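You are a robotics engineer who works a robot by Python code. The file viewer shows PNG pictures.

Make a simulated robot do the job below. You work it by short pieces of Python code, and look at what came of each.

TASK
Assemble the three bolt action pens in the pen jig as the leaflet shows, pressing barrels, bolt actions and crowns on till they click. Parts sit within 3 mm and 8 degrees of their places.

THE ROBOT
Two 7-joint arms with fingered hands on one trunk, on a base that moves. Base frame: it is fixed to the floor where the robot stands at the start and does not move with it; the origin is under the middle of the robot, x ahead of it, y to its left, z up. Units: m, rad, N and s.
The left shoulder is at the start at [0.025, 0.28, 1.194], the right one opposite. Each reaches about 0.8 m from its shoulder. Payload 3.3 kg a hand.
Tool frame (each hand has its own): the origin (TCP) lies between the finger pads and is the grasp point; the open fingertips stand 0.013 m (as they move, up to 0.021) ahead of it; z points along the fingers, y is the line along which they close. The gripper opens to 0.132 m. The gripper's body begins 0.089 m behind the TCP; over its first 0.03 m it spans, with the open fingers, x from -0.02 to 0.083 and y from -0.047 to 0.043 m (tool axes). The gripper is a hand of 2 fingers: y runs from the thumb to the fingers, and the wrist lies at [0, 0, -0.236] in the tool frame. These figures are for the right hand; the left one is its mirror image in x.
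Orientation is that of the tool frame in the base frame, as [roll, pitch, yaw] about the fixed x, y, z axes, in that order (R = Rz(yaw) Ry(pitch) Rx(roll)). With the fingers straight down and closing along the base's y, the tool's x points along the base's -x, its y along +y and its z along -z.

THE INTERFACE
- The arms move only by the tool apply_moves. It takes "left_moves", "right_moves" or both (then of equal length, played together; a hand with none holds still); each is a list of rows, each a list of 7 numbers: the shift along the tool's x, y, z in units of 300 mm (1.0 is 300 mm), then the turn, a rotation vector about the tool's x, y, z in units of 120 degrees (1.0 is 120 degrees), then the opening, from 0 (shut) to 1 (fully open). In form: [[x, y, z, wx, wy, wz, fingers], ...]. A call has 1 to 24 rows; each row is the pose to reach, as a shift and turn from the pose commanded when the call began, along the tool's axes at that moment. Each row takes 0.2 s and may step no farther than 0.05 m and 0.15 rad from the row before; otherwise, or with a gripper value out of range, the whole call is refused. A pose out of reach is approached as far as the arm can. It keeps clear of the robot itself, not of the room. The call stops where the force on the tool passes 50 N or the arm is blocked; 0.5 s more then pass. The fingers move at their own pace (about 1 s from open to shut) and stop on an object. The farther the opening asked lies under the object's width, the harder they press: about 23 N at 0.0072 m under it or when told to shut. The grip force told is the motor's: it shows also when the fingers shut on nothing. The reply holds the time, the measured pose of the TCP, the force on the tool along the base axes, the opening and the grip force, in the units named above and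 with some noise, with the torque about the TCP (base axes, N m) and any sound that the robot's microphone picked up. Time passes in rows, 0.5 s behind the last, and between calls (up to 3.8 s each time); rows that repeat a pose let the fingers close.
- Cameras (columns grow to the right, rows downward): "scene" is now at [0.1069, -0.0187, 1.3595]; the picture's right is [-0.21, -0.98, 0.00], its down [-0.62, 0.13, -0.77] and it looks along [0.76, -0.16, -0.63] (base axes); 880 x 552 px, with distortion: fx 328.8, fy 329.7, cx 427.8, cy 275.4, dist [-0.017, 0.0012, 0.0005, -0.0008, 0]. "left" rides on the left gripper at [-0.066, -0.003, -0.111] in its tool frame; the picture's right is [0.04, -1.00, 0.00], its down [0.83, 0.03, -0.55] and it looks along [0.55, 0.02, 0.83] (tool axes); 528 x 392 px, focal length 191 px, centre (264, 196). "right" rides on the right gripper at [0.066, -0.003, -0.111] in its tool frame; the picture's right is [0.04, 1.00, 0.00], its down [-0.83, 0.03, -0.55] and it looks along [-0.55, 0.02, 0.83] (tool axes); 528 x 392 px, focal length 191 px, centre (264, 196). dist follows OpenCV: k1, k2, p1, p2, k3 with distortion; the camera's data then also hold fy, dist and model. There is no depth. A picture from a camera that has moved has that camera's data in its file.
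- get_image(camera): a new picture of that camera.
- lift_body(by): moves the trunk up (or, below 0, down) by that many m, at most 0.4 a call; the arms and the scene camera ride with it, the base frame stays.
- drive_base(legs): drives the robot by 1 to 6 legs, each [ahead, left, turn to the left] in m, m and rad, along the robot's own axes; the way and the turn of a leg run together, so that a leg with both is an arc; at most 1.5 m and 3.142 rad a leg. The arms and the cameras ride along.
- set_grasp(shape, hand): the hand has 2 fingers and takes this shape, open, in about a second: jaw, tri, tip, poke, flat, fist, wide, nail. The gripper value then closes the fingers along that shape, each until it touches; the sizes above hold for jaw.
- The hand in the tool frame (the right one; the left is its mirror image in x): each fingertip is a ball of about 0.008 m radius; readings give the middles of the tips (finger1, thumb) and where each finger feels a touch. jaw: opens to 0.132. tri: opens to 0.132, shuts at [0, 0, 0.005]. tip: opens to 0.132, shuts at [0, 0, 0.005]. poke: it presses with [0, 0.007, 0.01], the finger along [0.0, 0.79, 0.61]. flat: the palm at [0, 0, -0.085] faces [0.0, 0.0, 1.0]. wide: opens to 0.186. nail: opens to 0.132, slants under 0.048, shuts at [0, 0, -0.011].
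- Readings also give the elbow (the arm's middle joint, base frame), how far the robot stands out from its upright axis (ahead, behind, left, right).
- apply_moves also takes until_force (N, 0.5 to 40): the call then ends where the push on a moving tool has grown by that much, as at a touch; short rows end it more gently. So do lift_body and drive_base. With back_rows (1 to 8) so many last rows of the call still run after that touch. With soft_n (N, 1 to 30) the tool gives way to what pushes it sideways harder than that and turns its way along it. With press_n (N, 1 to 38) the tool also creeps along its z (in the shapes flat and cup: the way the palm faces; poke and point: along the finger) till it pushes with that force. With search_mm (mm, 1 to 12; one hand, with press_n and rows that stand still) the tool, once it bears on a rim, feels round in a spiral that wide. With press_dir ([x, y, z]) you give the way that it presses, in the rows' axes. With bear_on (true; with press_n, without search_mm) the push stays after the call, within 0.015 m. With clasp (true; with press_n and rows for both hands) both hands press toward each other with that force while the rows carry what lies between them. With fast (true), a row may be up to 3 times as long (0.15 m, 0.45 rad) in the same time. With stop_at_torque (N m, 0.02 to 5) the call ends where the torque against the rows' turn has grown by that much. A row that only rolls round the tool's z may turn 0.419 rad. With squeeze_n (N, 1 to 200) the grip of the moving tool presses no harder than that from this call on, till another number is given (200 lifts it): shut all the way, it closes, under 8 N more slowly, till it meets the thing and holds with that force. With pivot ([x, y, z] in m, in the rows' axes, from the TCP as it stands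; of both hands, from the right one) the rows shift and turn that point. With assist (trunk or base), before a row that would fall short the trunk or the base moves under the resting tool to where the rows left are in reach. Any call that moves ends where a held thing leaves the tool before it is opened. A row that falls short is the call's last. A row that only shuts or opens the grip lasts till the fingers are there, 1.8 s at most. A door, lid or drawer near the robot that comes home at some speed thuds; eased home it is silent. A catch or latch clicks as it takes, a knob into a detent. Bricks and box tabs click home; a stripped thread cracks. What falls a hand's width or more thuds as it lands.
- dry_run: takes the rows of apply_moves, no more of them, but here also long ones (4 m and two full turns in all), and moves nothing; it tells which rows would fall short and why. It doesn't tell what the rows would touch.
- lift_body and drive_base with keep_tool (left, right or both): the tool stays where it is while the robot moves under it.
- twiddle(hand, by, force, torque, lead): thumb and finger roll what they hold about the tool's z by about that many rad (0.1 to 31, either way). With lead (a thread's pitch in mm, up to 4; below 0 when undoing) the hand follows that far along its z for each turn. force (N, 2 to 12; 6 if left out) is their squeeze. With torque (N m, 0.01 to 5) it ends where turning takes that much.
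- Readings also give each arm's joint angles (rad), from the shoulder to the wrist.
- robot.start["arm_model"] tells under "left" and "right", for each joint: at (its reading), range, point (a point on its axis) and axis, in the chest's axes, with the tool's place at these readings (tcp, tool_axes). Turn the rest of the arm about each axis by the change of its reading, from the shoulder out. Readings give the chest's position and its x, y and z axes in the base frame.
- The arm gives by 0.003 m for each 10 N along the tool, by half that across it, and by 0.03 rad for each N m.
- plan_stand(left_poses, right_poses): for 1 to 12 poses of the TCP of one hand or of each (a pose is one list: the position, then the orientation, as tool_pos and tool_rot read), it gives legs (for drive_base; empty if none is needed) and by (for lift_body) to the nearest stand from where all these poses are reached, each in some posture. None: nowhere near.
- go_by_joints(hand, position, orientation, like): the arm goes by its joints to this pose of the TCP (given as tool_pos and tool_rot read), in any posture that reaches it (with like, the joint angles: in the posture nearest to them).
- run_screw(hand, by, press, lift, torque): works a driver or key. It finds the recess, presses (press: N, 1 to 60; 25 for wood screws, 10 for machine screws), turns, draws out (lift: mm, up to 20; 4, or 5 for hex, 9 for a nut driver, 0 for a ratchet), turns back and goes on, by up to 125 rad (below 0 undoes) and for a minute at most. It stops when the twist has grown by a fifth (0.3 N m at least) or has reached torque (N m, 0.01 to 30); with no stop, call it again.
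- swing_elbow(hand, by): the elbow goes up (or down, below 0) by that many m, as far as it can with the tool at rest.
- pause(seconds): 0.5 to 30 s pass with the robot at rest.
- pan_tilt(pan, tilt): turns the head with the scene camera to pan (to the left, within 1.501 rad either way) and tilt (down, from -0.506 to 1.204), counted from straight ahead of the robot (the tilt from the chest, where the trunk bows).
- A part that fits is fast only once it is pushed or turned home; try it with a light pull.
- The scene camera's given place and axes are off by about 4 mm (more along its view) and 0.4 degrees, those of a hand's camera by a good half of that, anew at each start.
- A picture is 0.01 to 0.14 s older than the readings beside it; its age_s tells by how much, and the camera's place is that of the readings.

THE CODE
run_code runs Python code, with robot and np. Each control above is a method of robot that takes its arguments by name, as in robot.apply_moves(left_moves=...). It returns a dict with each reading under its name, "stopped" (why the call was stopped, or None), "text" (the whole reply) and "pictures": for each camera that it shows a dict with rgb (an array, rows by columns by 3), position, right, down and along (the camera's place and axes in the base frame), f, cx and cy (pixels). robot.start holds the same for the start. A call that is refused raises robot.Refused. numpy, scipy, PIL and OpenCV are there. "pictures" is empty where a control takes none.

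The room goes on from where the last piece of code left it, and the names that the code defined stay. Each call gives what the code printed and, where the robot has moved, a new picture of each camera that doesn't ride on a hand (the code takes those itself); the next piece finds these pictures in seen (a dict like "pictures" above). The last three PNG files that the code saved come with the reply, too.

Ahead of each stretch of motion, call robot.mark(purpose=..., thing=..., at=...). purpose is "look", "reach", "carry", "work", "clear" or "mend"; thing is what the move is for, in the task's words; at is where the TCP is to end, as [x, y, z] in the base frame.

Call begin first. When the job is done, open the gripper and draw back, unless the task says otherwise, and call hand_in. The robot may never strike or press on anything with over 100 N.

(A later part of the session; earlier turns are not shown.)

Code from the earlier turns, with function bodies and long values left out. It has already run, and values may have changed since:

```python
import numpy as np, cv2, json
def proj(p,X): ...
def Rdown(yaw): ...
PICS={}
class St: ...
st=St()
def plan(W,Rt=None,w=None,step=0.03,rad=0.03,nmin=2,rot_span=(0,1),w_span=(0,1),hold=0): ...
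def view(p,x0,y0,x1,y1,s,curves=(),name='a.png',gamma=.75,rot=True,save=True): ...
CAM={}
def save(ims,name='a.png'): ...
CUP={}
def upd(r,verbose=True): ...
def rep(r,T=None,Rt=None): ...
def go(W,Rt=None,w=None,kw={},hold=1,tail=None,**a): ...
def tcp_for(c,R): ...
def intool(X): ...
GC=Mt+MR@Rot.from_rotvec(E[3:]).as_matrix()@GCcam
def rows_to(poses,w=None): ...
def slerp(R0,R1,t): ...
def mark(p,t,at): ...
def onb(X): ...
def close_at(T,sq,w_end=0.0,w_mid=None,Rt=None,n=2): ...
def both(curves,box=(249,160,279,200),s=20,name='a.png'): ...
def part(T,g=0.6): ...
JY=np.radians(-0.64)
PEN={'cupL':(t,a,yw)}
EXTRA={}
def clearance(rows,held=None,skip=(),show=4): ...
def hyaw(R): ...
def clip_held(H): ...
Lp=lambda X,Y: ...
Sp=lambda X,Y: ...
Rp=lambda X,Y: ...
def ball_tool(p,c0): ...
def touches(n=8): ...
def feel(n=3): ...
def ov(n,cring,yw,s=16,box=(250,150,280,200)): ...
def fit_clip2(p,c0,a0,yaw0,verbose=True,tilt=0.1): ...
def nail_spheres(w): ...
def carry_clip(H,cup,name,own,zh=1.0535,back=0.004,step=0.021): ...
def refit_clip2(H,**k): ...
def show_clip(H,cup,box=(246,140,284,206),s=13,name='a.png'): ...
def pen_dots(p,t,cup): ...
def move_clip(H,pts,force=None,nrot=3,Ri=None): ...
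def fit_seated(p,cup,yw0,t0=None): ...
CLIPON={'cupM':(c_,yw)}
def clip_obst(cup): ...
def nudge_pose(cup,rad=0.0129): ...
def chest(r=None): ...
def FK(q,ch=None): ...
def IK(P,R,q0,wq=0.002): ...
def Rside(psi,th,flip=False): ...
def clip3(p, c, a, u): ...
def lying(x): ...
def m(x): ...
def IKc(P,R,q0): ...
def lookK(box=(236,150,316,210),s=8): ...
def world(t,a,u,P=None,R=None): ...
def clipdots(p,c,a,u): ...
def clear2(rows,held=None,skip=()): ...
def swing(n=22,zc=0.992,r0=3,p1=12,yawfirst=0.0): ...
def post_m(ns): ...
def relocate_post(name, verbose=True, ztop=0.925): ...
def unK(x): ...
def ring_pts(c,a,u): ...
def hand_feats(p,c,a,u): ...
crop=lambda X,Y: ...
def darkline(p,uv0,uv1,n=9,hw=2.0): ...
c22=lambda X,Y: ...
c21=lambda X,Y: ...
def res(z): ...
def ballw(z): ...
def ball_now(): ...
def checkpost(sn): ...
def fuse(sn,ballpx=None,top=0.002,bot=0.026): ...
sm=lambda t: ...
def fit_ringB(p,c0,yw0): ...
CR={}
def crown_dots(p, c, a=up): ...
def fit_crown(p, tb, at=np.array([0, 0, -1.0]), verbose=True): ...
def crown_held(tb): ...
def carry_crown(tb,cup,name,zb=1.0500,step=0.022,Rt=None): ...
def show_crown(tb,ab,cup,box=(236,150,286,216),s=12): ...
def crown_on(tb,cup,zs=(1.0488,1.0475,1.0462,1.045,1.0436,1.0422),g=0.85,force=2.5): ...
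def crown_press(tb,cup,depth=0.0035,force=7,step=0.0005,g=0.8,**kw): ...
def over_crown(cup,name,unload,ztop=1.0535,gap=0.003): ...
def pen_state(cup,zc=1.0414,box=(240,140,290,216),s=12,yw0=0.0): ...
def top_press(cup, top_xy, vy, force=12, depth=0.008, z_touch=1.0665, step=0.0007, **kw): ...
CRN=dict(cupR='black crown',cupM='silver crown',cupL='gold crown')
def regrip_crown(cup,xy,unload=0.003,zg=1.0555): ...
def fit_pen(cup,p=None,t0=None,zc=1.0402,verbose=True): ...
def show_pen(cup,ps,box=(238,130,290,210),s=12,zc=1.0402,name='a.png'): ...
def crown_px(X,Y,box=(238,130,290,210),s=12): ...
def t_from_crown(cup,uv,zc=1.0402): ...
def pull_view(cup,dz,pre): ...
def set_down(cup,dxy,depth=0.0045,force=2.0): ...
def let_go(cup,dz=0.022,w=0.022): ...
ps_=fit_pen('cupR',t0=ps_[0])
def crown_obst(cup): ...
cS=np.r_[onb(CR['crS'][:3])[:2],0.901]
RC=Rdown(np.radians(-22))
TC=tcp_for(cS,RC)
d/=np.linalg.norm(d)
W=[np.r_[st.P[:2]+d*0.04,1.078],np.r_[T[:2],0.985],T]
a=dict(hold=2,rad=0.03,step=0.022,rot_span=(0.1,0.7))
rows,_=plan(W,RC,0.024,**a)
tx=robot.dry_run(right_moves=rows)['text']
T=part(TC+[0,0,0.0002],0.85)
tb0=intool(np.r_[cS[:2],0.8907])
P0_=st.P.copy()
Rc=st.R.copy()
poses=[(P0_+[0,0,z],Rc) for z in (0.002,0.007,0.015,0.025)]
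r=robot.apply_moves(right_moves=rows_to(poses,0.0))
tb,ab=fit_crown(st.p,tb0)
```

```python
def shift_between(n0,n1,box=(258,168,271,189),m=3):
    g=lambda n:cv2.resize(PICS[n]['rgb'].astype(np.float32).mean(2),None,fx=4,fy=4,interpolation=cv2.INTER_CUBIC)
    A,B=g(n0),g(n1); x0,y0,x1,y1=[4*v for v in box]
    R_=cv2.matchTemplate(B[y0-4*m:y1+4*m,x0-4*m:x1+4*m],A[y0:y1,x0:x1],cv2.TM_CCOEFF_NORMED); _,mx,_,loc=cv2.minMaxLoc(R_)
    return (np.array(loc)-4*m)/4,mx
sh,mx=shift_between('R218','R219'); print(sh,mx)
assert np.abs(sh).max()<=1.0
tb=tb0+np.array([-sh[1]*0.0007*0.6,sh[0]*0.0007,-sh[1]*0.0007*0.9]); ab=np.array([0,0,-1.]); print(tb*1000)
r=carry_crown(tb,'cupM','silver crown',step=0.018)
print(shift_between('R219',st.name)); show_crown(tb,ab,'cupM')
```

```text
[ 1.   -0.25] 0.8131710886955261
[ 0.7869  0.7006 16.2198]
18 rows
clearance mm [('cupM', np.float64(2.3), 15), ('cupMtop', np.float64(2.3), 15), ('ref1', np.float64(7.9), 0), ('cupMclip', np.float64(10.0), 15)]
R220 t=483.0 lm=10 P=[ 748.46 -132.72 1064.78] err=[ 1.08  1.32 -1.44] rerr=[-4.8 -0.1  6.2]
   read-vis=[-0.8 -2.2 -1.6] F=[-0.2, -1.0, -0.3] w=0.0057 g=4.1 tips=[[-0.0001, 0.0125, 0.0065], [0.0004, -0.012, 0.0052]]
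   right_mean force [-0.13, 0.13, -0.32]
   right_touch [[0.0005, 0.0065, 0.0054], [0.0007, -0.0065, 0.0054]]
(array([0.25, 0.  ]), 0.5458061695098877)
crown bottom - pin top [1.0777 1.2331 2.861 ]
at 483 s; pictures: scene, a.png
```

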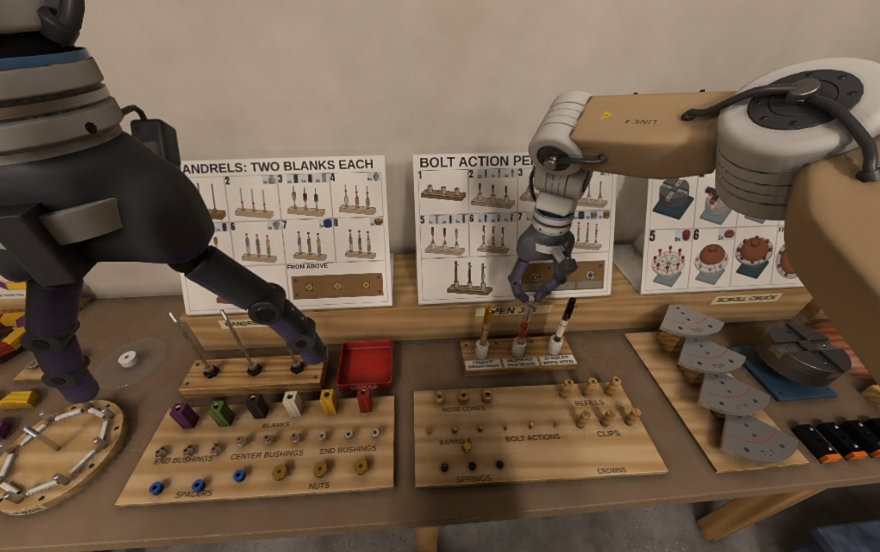

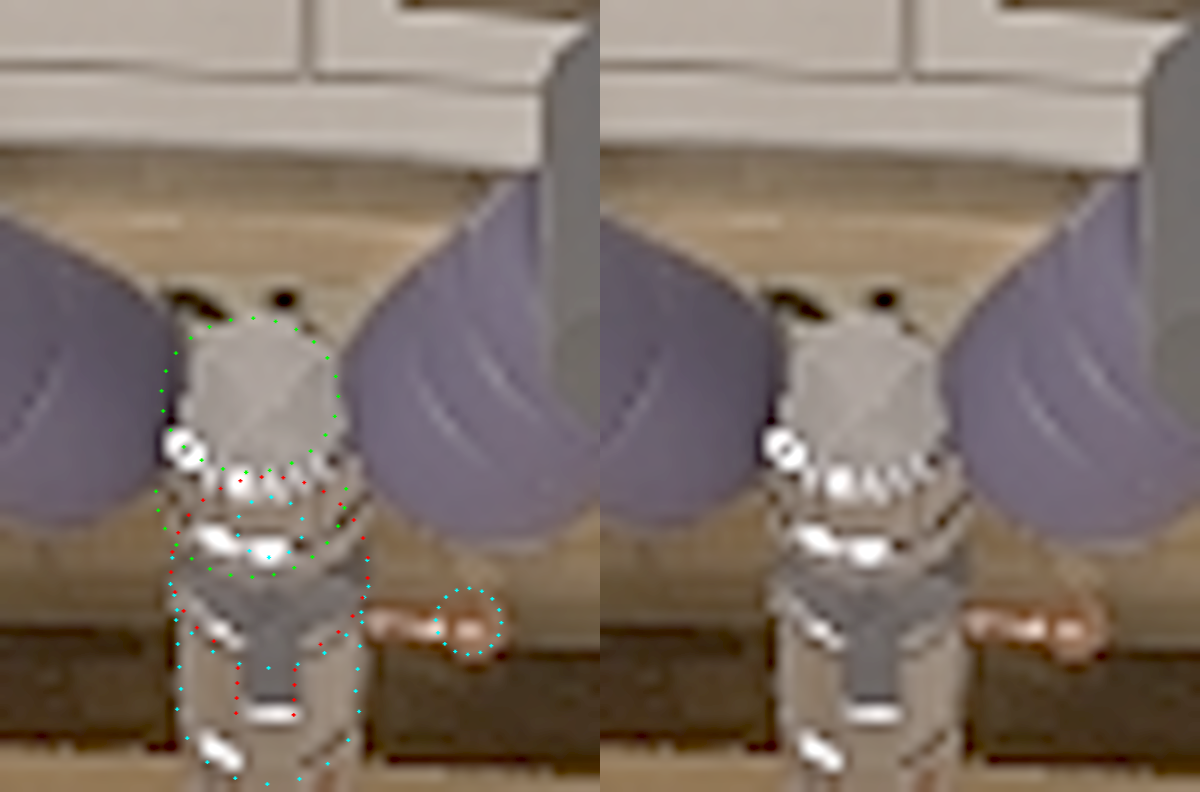

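```python
tb=np.array([0.00075,0.0,0.0162]); t,a,y_=PEN['cupM']; PEN['cupM']=(t+[0,-0.0003,0],a,y_)
r=crown_on(tb,'cupM',zs=(1.048,1.0474,1.0464,1.045,1.0436,1.0422)); show_crown(tb,ab,'cupM')
```

```text
R221 t=484.7 lm=10 P=[ 747.76 -133.83 1059.18] err=[ 0.24 -0.32  0.78] rerr=[ 5.9  9.5 -2.4]
   read-vis=[-0.2 -1.9 -1.9] F=[0.5, 0.2, -0.1] w=0.0057 g=3.6 tips=[[-0.0001, 0.0125, 0.0065], [0.0004, -0.012, 0.0052]]
   right_touch [[0.0006, 0.006, 0.0065], [0.001, -0.0047, 0.0051]]
crown bottom - pin top [ 0.2537 -0.099  -2.7102]
at 485 s; pictures: scene, a.png
```

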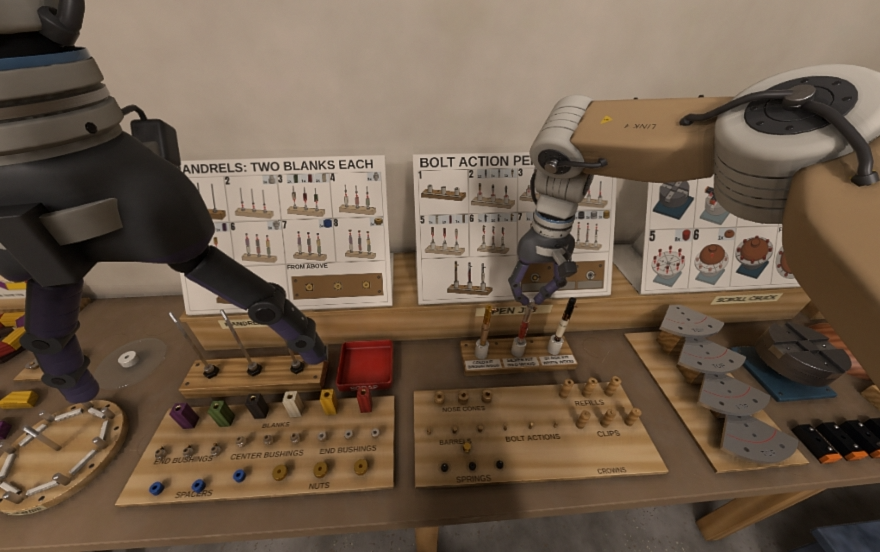

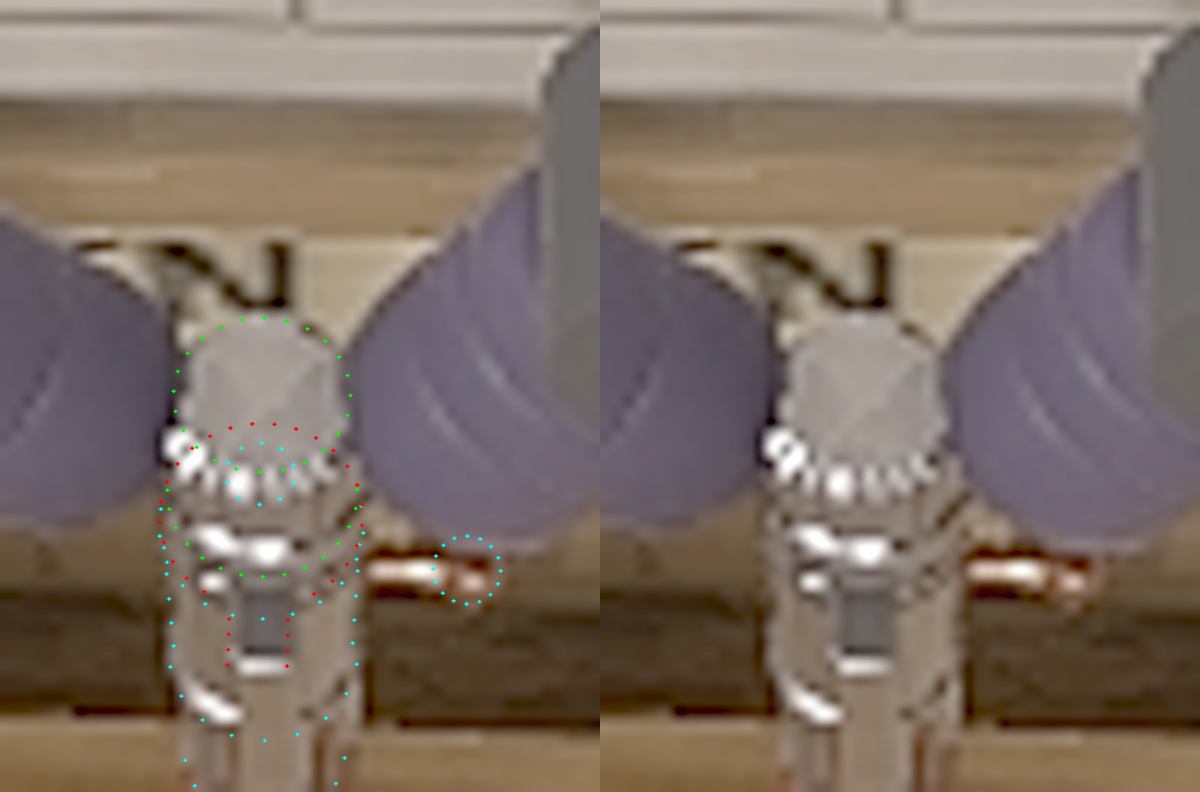

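```python
mark('work','silver crown',st.P-[0,0,0.003])
r=crown_press(tb,'cupM',depth=0.003,force=2.5,step=0.0006); print(r['stopped'])
def over_crown(cup,unload=0.0005,zt=1.0735):
    Rt=Rdown(JY); T=np.r_[CUP[cup][:2]+[0.0002,0.0],zt]; mark('work',CRN[cup],T-[0,0,0.008])
    P1=st.P+[0,0,unload]; R0_=st.R.copy(); rows=rows_to([(P1,R0_)],0.021)
    rows+=rows_to([(P1+(T-P1)*t,slerp(R0_,Rt,t)) for t in (0.25,0.7,1,1)],0.021)+rows_to([(T,Rt)],0.0)
    r=robot.apply_moves(right_moves=rows,squeeze_n=12); st.w=0.0; upd(r); rep(r,T,Rt); return r
r=over_crown('cupM')
ps_=pen_state('cupM',zc=1.041)
```

```text
R222 t=486.5 lm=10 P=[ 746.88 -134.18 1058.31] err=[-0.39 -0.66  2.12] rerr=[-4.1 -2.8 -1.6]
   read-vis=[-0.7 -1.7 -1. ] F=[-0.3, 0.8, 1.3] w=0.0055 g=4.1 tips=[[-0.0001, 0.0125, 0.0065], [0.0004, -0.012, 0.0052]]
   right_touch [[0.0007, 0.0057, 0.0061], [0.0012, -0.0063, 0.0051]]
   stopped in row 5 (right hand): the force on the tool changed by as much as was asked; the commanded pose now lies on the row's line, as far along as the tool got
stopped in row 5 (right hand): the force on the tool changed by as much as was asked; the commanded pose now lies on the row's line, as far along as the tool got
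R223 t=489.7 lm=10 P=[ 746.39 -133.11 1073.31] err=[-0.47  0.31 -0.19] rerr=[ 3.4 -3.5 -1.3]
   read-vis=[-2.  -1.2 -2.6] F=[0.4, 0.1, -0.7] w=0.0002 g=12.9 tips=[[-0.0002, 0.0065, 0.0049], [-0.0006, -0.0038, 0.005]]
   right_mean force [0.0, 0.02, -0.14]
cupM top off [1.25 0.05] clip yaw 2.5 handle yaw -2.0
at 490 s; pictures: scene, a.png
```

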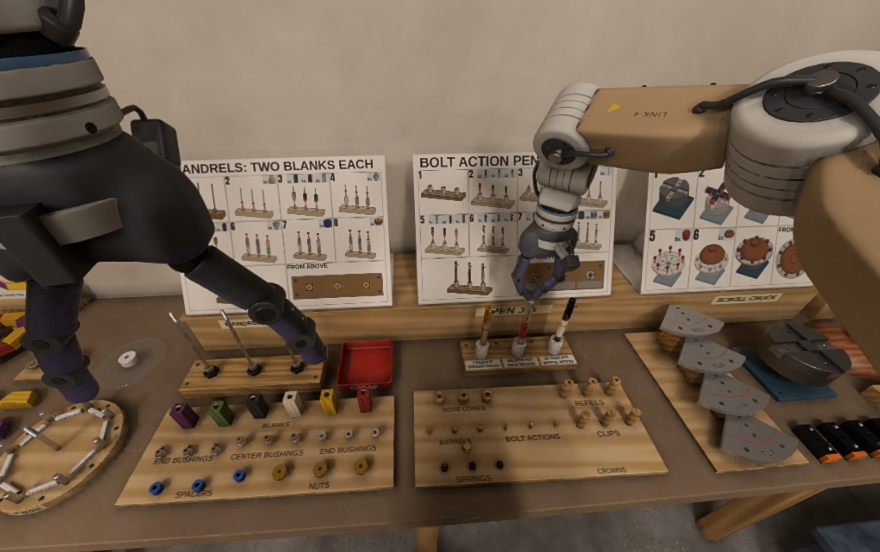

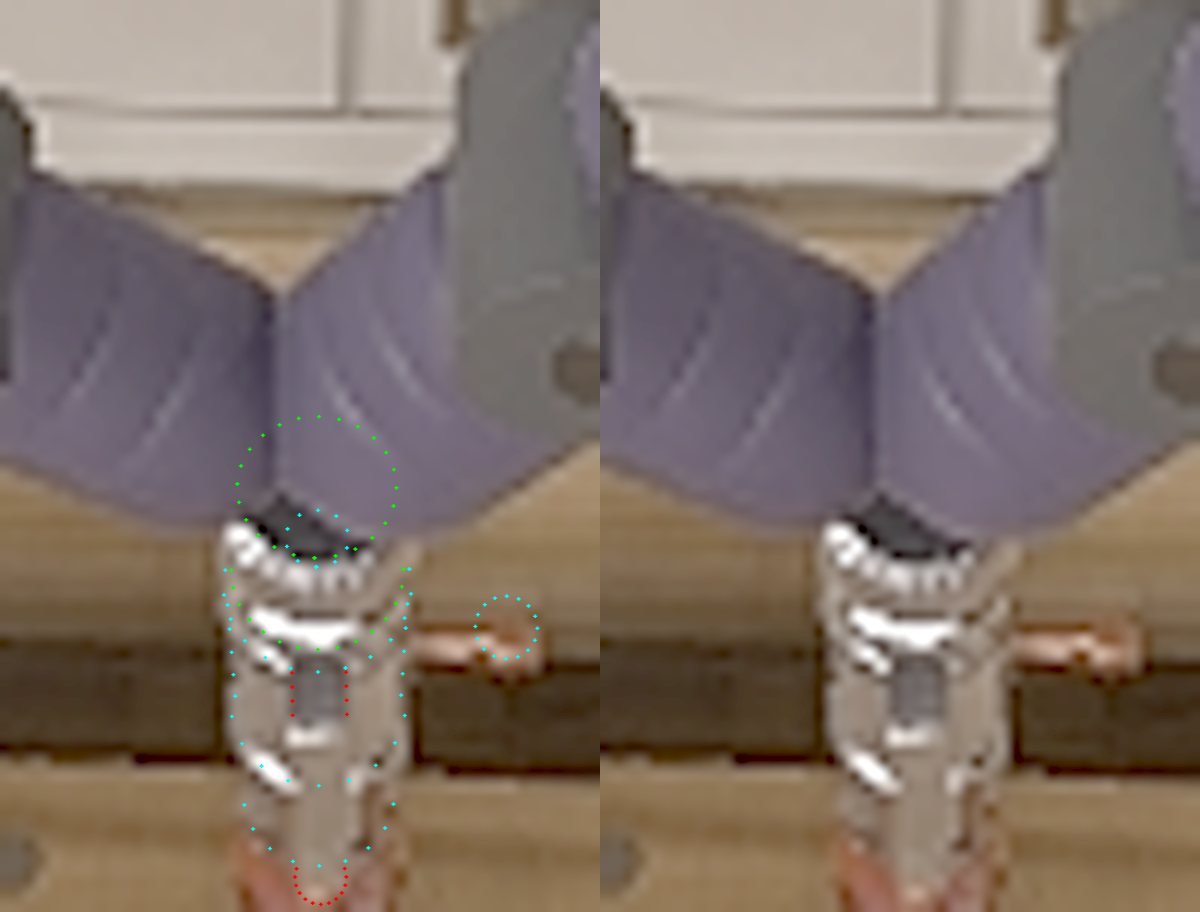

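```python
r=top_press('cupM',CUP['cupM'][:2]+[0.0003,0.0],0.0016,force=17,depth=0.0135,z_touch=1.0695,step=0.00075)
ps_=pen_state('cupM',zc=1.0402)
```

```text
R224 t=493.6 lm=10 P=[ 746.81 -134.2  1066.95]
   read-vis=[-0.7 -0.8 -1.6] F=[-0.5, 0.4, 15.7] w=0.0002 g=12.1 tips=[[0.0, 0.0078, 0.0038], [0.0001, -0.0039, 0.0047]]
cupM top off [-0.11 -1.17] clip yaw 1.0 handle yaw 0.8
at 494 s; pictures: scene, a.png
```

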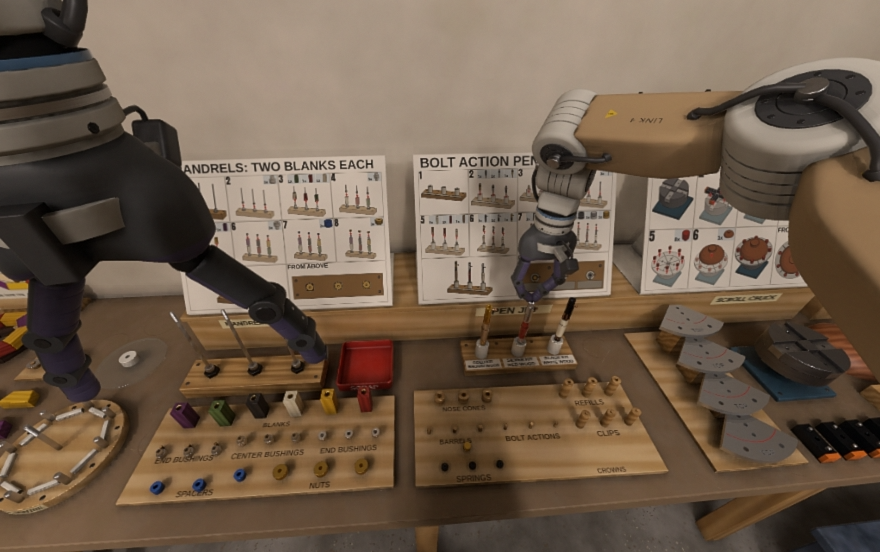

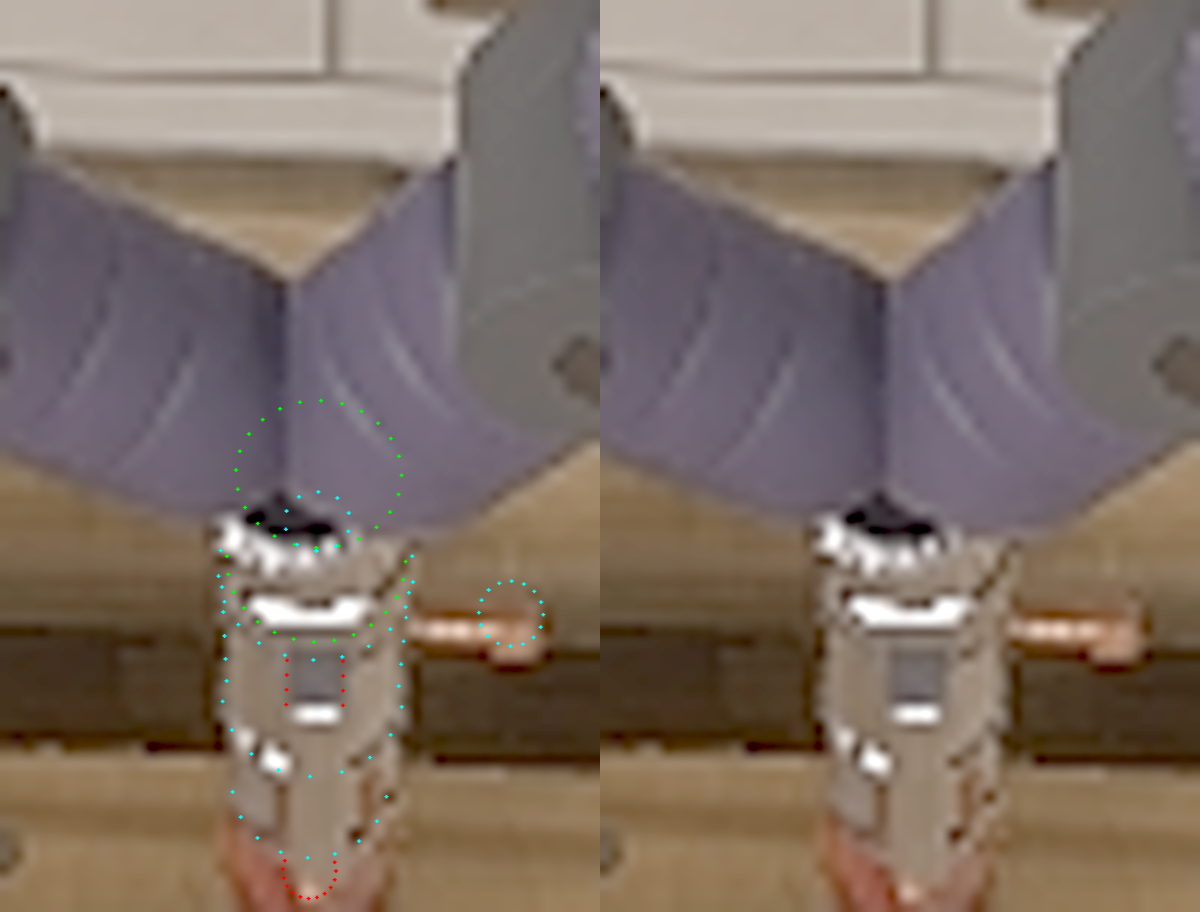

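```python
P0_=st.P.copy(); Rc=st.R.copy()
poses=[(P0_+np.r_[np.array([0,0.0008])*min(1,i/2)+np.array([-0.05,-0.02])*0.0005*i,-0.0005*i],Rc) for i in range(1,7)]
r=robot.apply_moves(right_moves=rows_to(poses),until_force=7.5); upd(r); rep(r); print(r['stopped'])
ps_=pen_state('cupM',zc=1.0402)
```

```text
R225 t=495.2 lm=10 P=[ 747.2  -134.06 1067.29]
   read-vis=[-0.2 -0.2 -1.3] F=[-0.6, 0.4, 4.1] w=0.0002 g=11.7 tips=[[-0.0002, 0.0064, 0.0052], [0.0001, -0.0039, 0.0047]]
   heard: snap | stopped in row 5 (right hand): the force on the tool changed by as much as was asked; the commanded pose now lies on the row's line, as far along as the tool got
stopped in row 5 (right hand): the force on the tool changed by as much as was asked; the commanded pose now lies on the row's line, as far along as the tool got
cupM top off [0.81 0.14] clip yaw 2.4 handle yaw -7.3
at 495 s; pictures: scene, a.png
```

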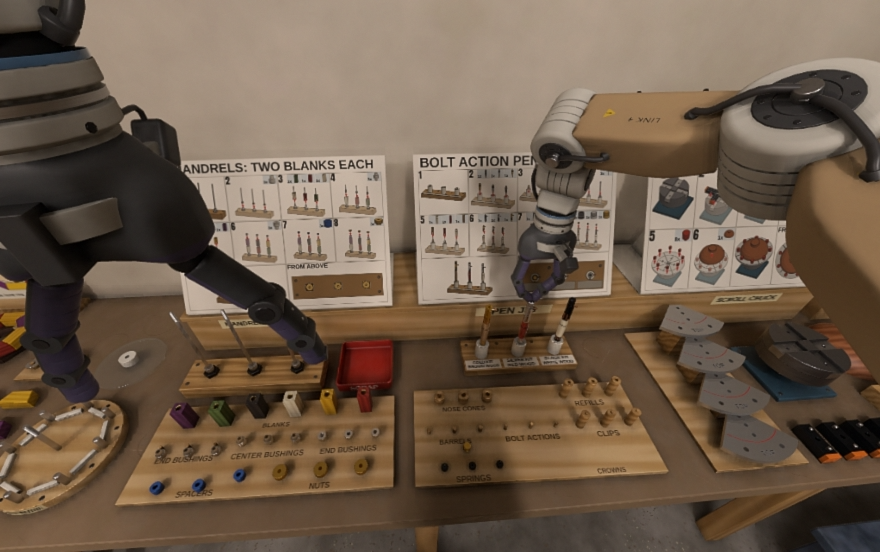

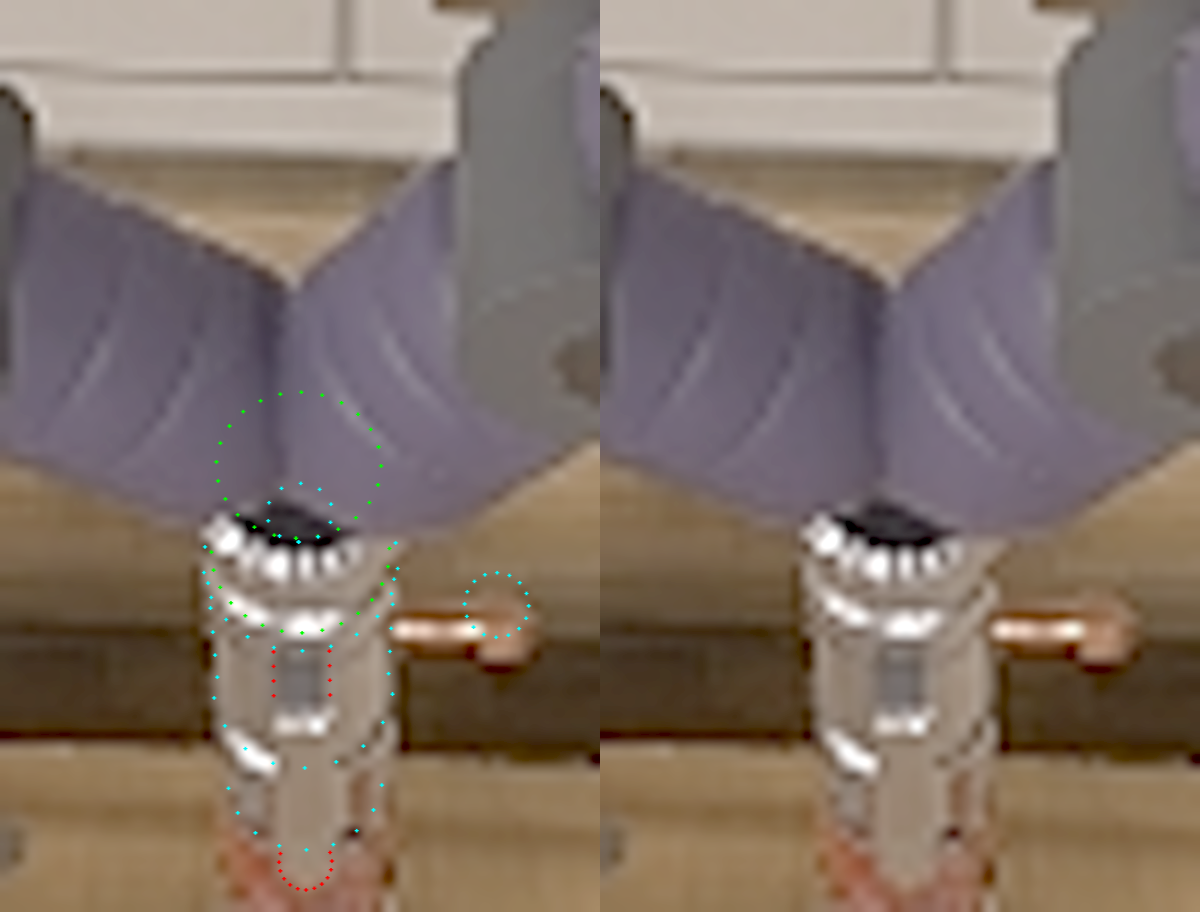

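```python
def regrip_crown(cup,xy,unload=0.006,zg=1.0555):
    Rt=Rdown(JY); T=np.r_[(np.r_[xy,0]-Rt@GC)[:2],zg]; P1=st.P+[0,0,unload]; R0_=st.R.copy(); mark('work',CRN[cup],T)
    rows=rows_to([(st.P+[0,0,unload*0.5],R0_),(P1,R0_)],0.0)+rows_to([(np.r_[T[:2],P1[2]],Rt)]*2,0.022)
    rows+=rows_to([(np.r_[T[:2],P1[2]+(zg-P1[2])*t],Rt) for t in (0.12,0.45,0.82,1)],0.022)
    r=robot.apply_moves(right_moves=rows); st.w=0.022; upd(r); rep(r,T,Rt); return r
r=regrip_crown('cupM',CUP['cupM'][:2])
ps_=fit_pen('cupM',t0=np.r_[CUP['cupM'][:2],0]); show_pen('cupM',ps_); print(intool(ps_[0]+ps_[1]*0.009)*1000)
```

```text
R226 landmarks 10 rms px 0.135 d [ 1.14 -1.18  0.52  3.86  2.1   2.82]
R226 t=497.3 lm=10 P=[ 746.65 -133.71 1055.36] err=[-0.1  -0.67 -0.14] rerr=[ 1.4  4.8 -0.2]
   read-vis=[ 0.2 -0.9 -1.9] F=[-0.4, 0.7, 0.4] w=0.0208 g=0.1 tips=[[-0.0004, 0.0175, 0.0052], [0.0006, -0.0195, 0.0051]]
cupM top off [0.75 0.06] clip yaw 4.3 handle yaw -4.4
[-0.8555  0.357   7.6571]
at 497 s; pictures: scene, a.png
```

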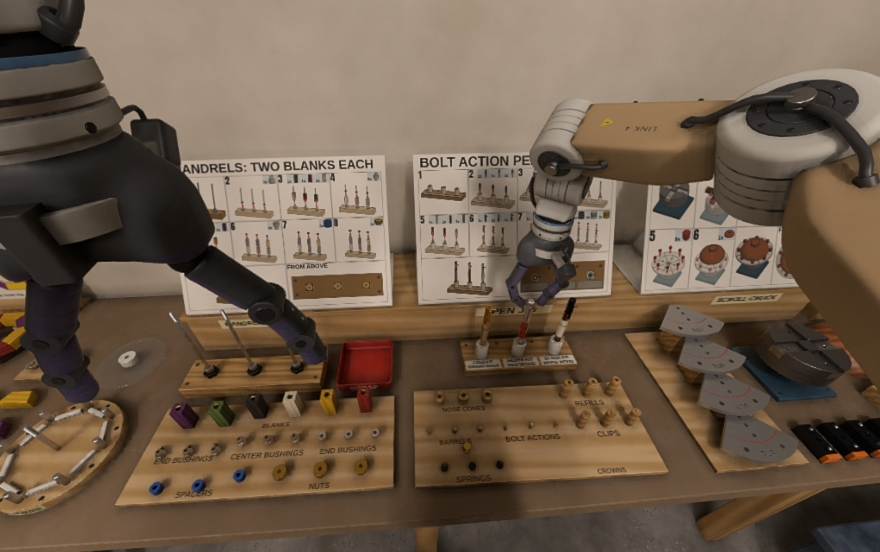

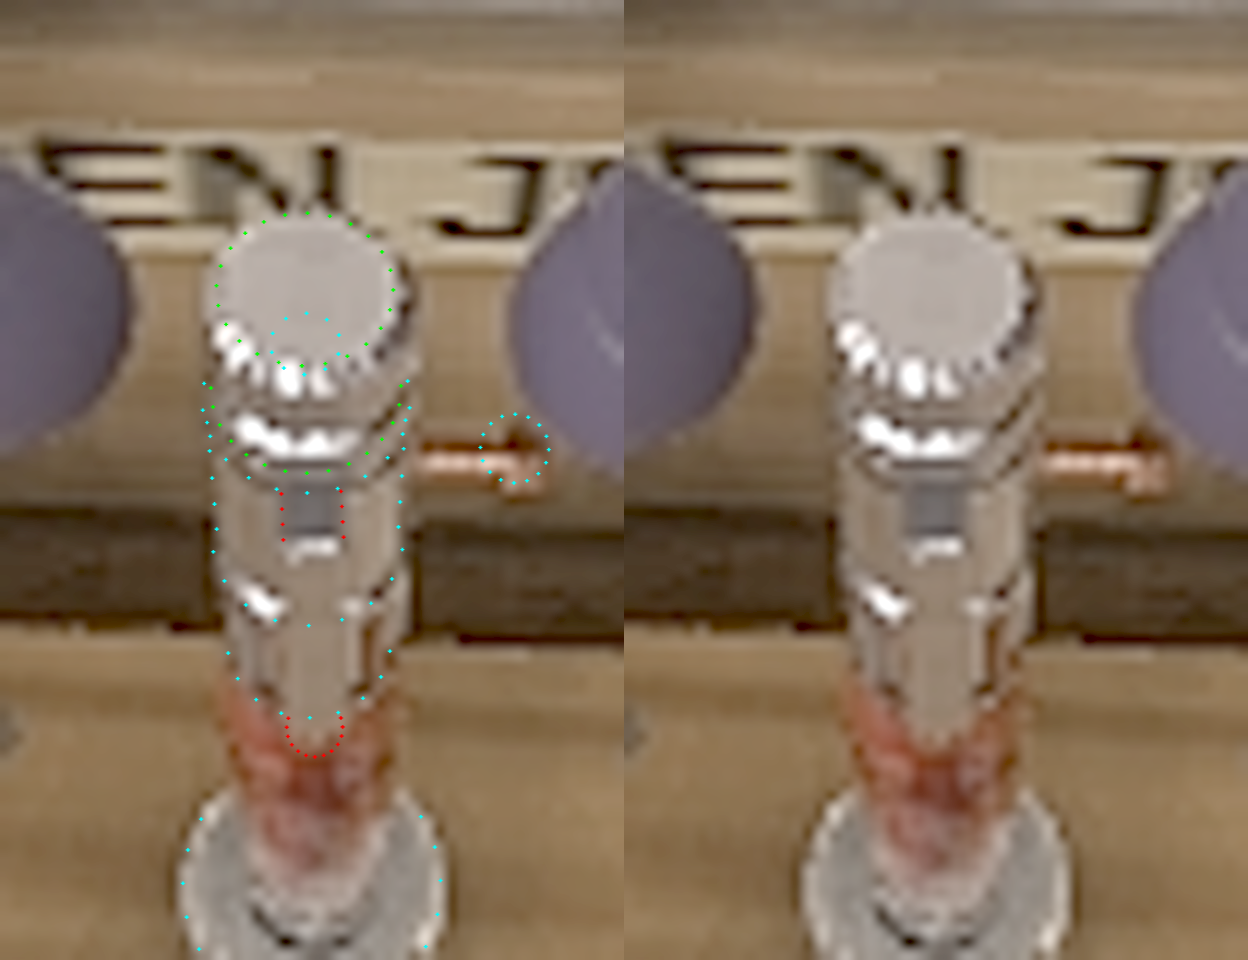

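```python
def pull_test(cup,ps,dy=0.0):
    Rt=Rdown(JY); c=ps[0]+ps[1]*0.009; T=part(np.r_[(c-Rt@GC)[:2]+[0,dy],st.P[2]],0.8); Tc=np.r_[(np.r_[CUP[cup][:2],0]-Rt@GC)[:2],T[2]]
    mark('work',CRN[cup],Tc+[0,0,0.003])
    rows=rows_to([(T,Rt)],0.022)+rows_to([(T,Rt)],0.0)+rows_to([(T+(Tc-T)*s+[0,0,z],Rt) for s,z in ((0.5,0.0005),(1,0.0015),(1,0.003),(1,0.003),(1,0.003))],0.0)
    pre=st.name
    r=robot.apply_moves(right_moves=rows,squeeze_n=4); st.w=0; upd(r); rep(r,Tc+[0,0,0.003],Rt); print(r['stopped'])
    pull_view(cup,st.P[2]-T[2],pre); return r
r=pull_test('cupM',ps_,dy=-0.0004)
```

```text
R227 t=499.4 lm=9 P=[ 747.08 -133.25 1058.04] err=[ 0.33 -0.21 -0.32] rerr=[-9.  -1.9  0.3]
   read-vis=[ 0.5 -0.8 -1.6] F=[0.2, -0.9, -0.6] w=0.0086 g=4.0 tips=[[0.0001, 0.0126, 0.0049], [-0.0008, -0.0133, 0.0053]]
   right_mean force [0.29, 0.28, -0.94]
   right_touch [[-0.001, 0.0057, 0.0053], [0.0006, -0.0065, 0.0048]]
None
grip off axis [ 0.3441 -0.2555]
at 499 s; pictures: scene, a.png
```

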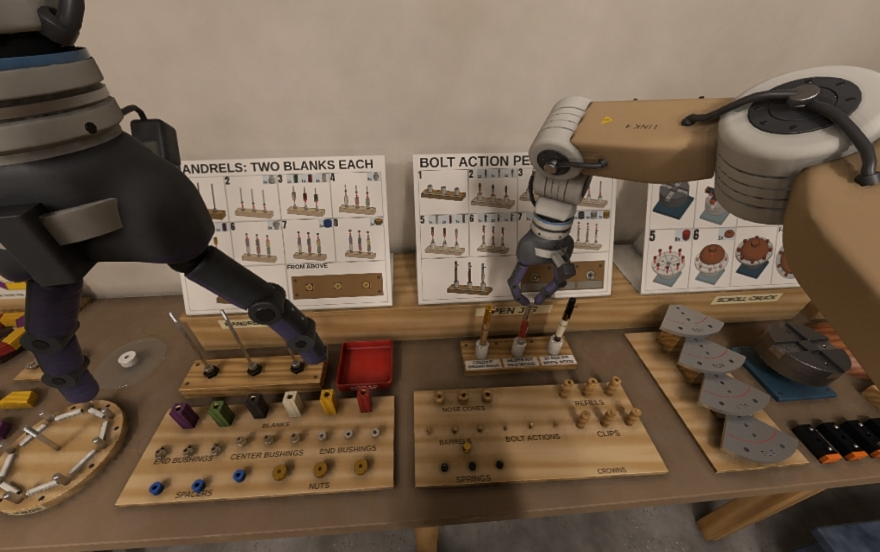

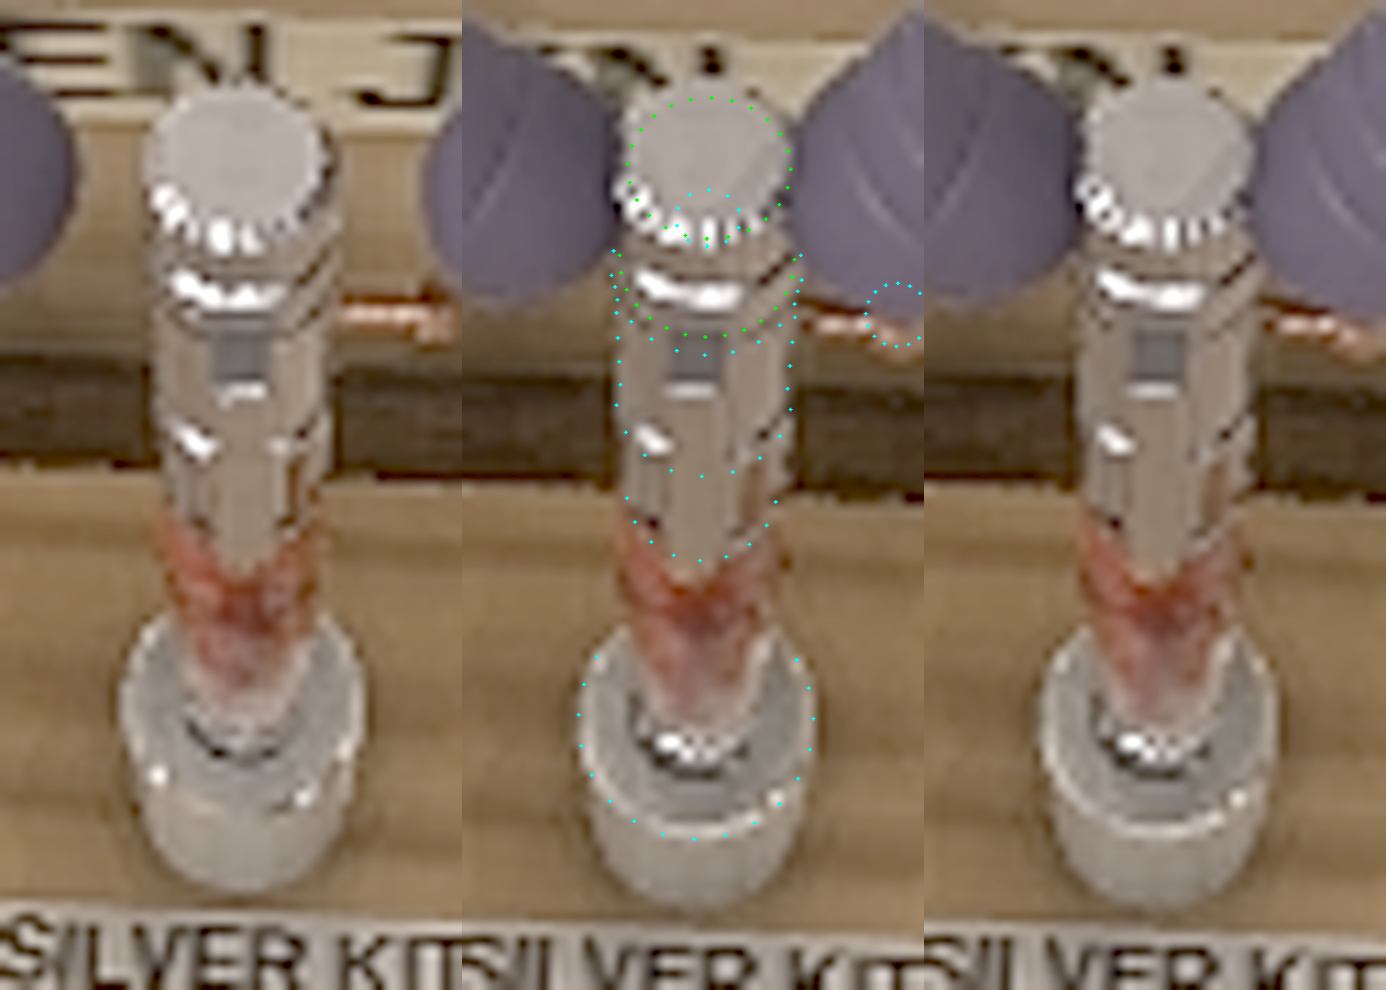

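```python
def set_down(cup,dxy,dyaw=0.0,depth=0.0045,force=2.5):
    Rt=Rdown(np.radians(hyaw(st.R)+dyaw)); n=int(round(depth/0.00075)); P0_=st.P.copy(); pre=[]
    if dyaw: pre=[(P0_+np.r_[np.array(dxy)*0.5,0],slerp(st.R,Rt,0.6))]
    poses=pre+[(P0_+np.r_[np.array(dxy)*min(1,(i+len(pre))/2),-0.00075*i],Rt if dyaw else slerp(st.R,Rt,min(1,i/2))) for i in range(1,n+1)]
    mark('work',CRN[cup],poses[-1][0])
    r=robot.apply_moves(right_moves=rows_to(poses),until_force=force); upd(r); rep(r); return r
r=set_down('cupM',[-0.0009,0.0002],dyaw=5)
c=st.P+st.R@GC; ps_=fit_pen('cupM',t0=c+[0.0007,0,0]); show_pen('cupM',ps_,box=(238,110,290,200),s=11); print(intool(ps_[0]+ps_[1]*0.009)*1000)
```

```text
R228 t=501.3 lm=10 P=[ 745.38 -132.96 1053.84]
   read-vis=[-0.2 -0.2 -1.2] F=[0.3, 0.8, 3.2] w=0.0087 g=4.2 tips=[[0.0001, 0.0126, 0.0049], [0.0, -0.0127, 0.0042]]
   right_touch [[0.0, 0.0062, 0.0041], [0.001, -0.0072, 0.0055]]
cupM top off [-0.54  0.5 ] clip yaw 3.8 handle yaw -4.1
[-0.6937  0.0198  6.1369]
at 501 s; pictures: scene, a.png
```

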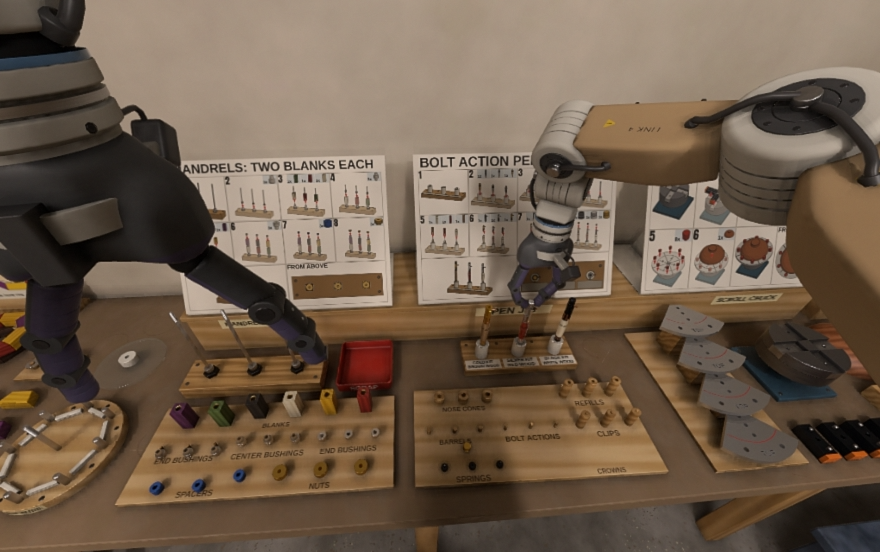

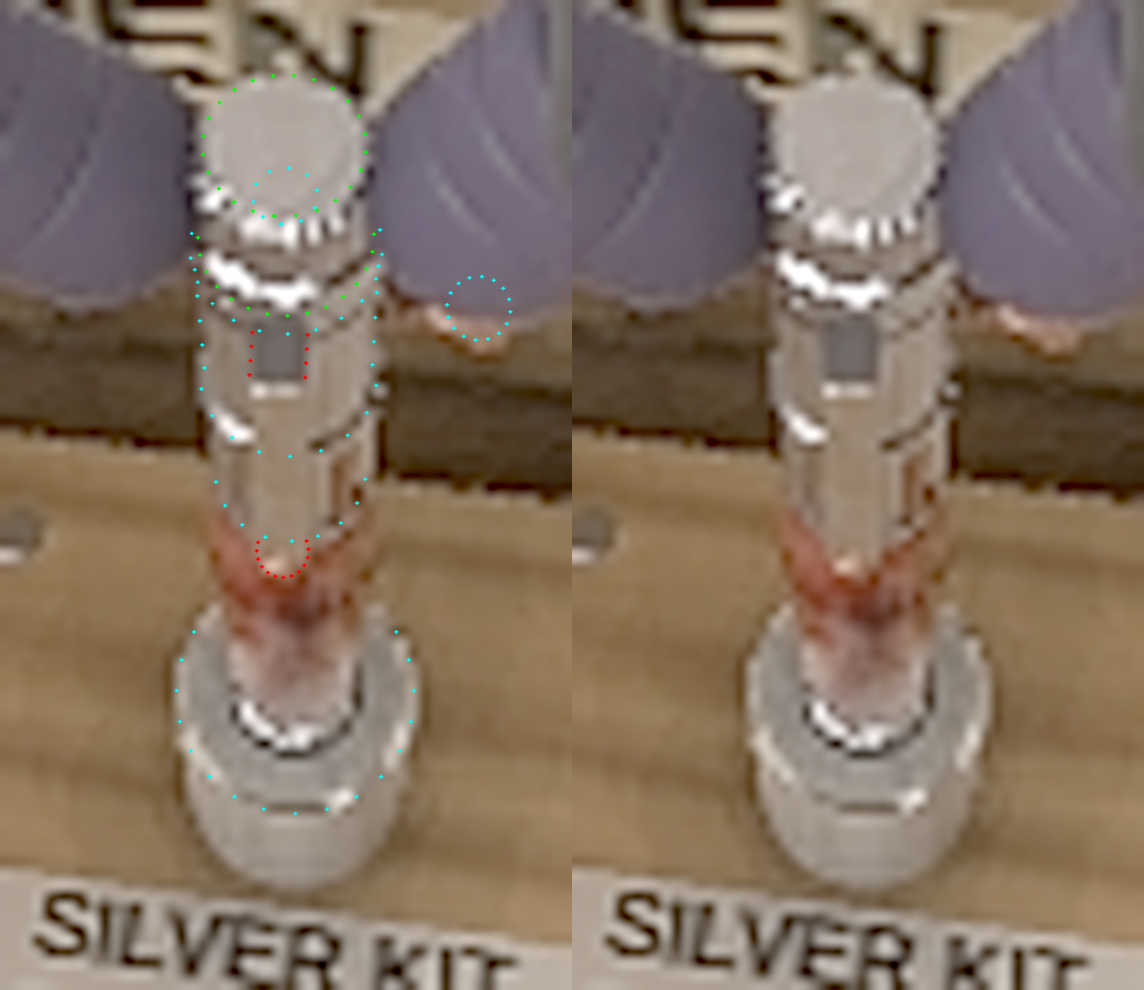

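```python
r=let_go('cupM',dz=0.024)
ps_=fit_pen('cupM',t0=ps_[0]); show_pen('cupM',ps_,box=(238,110,290,190),s=12)
for cup in ('cupR',): fit_pen(cup)
```

```text
R229 t=503.1 lm=11 P=[ 746.52 -133.13 1077.95] err=[ 1.14 -0.17  0.11] rerr=[ 0.4 -2.   0.6]
   read-vis=[ 0.1 -1.3 -1.2] F=[0.0, 0.6, -0.8] w=0.0209 g=0.1 tips=[[-0.0004, 0.0194, 0.0048], [-0.0001, -0.0185, 0.005]]
cupM top off [ 0.41 -0.06] clip yaw 3.2 handle yaw -4.0
cupR top off [-0.34 -0.8 ] clip yaw -5.3 handle yaw 2.6
at 503 s; pictures: scene, a.png
```

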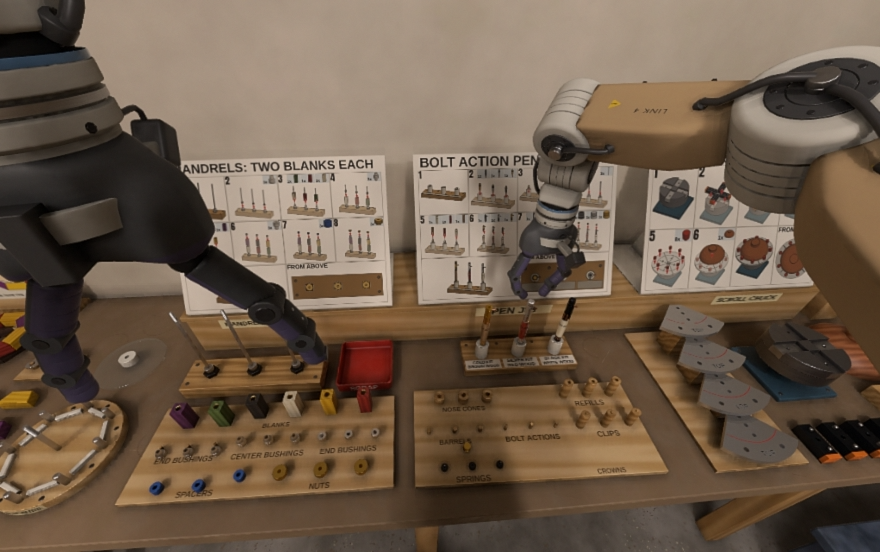

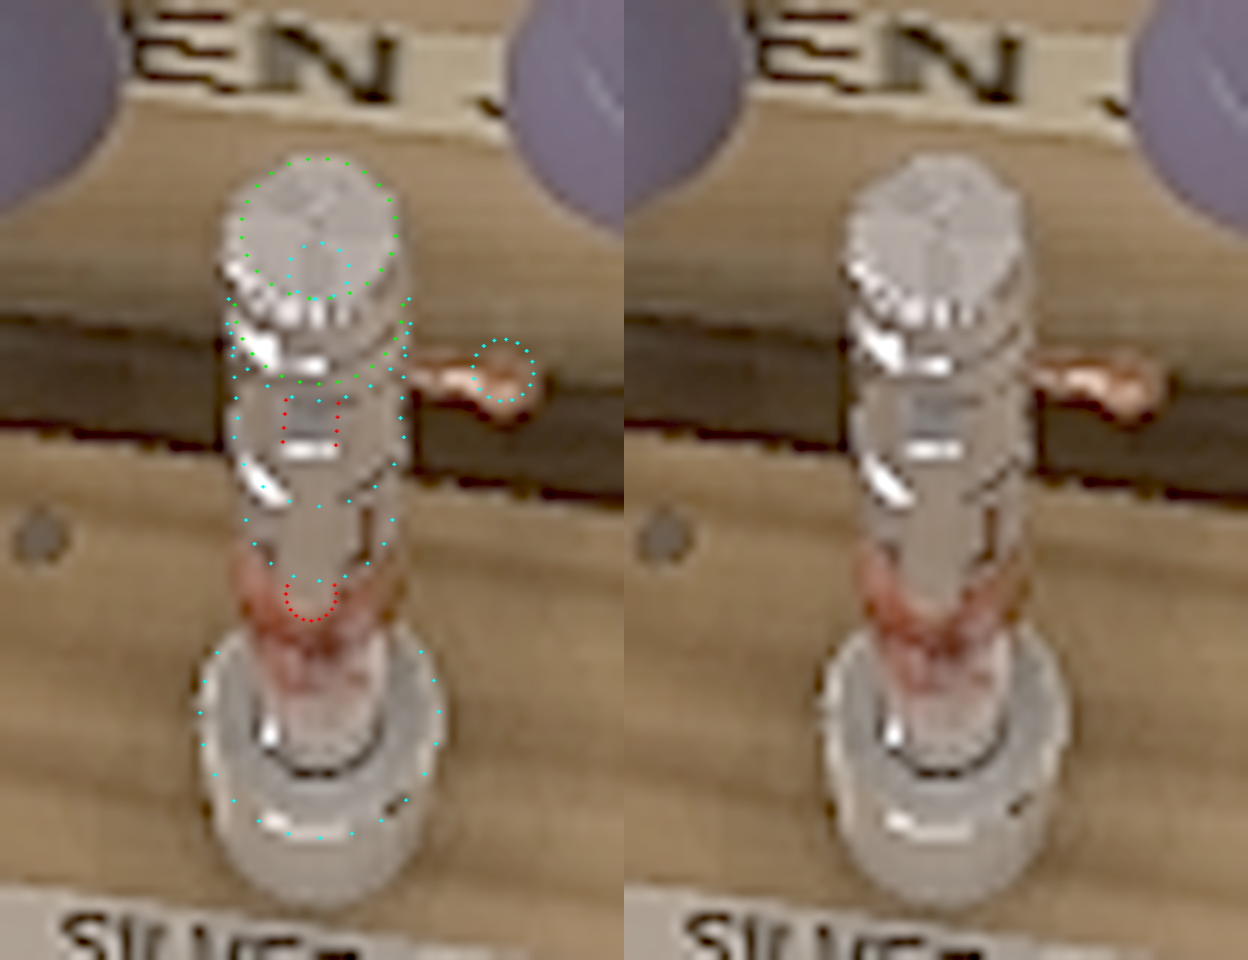

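```python
PEN['cupM']=(ps_[0],ps_[1],ps_[3]); crown_obst('cupM')
def tile(n,cup,curves=(),h=20,s=10,z=1.03):
    p=CAM[n]; uv=proj(p,[np.r_[CUP[cup][:2],z]])[0]
    c=np.round(uv).astype(int); return view(p,c[0]-h,c[1]-h-4,c[0]+h,c[1]+h+4,s,curves,save=False,gamma=.55)
ns=['R178','R175','R200','R216','R213','R169','R166','R220']
ims=[tile(n,'cupM',s=9) for n in ns]
save([np.hstack(ims[:4]),np.hstack(ims[4:])])
for n in ns:
    d=CAM[n]['position']-np.r_[CUP['cupM'][:2],1.035]; print(n,np.linalg.norm(d).round(3),np.degrees(np.arctan2(d[1],d[0])).round(),np.degrees(np.arcsin(d[2]/np.linalg.norm(d))).round())
```

```text
R178 0.151 137.0 57.0
R175 0.15 140.0 56.0
R200 0.176 -121.0 47.0
R216 0.184 -129.0 55.0
R213 0.168 -128.0 51.0
R169 0.132 -179.0 53.0
R166 0.148 -159.0 66.0
R220 0.155 -179.0 65.0
at 503 s; pictures: a.png
```

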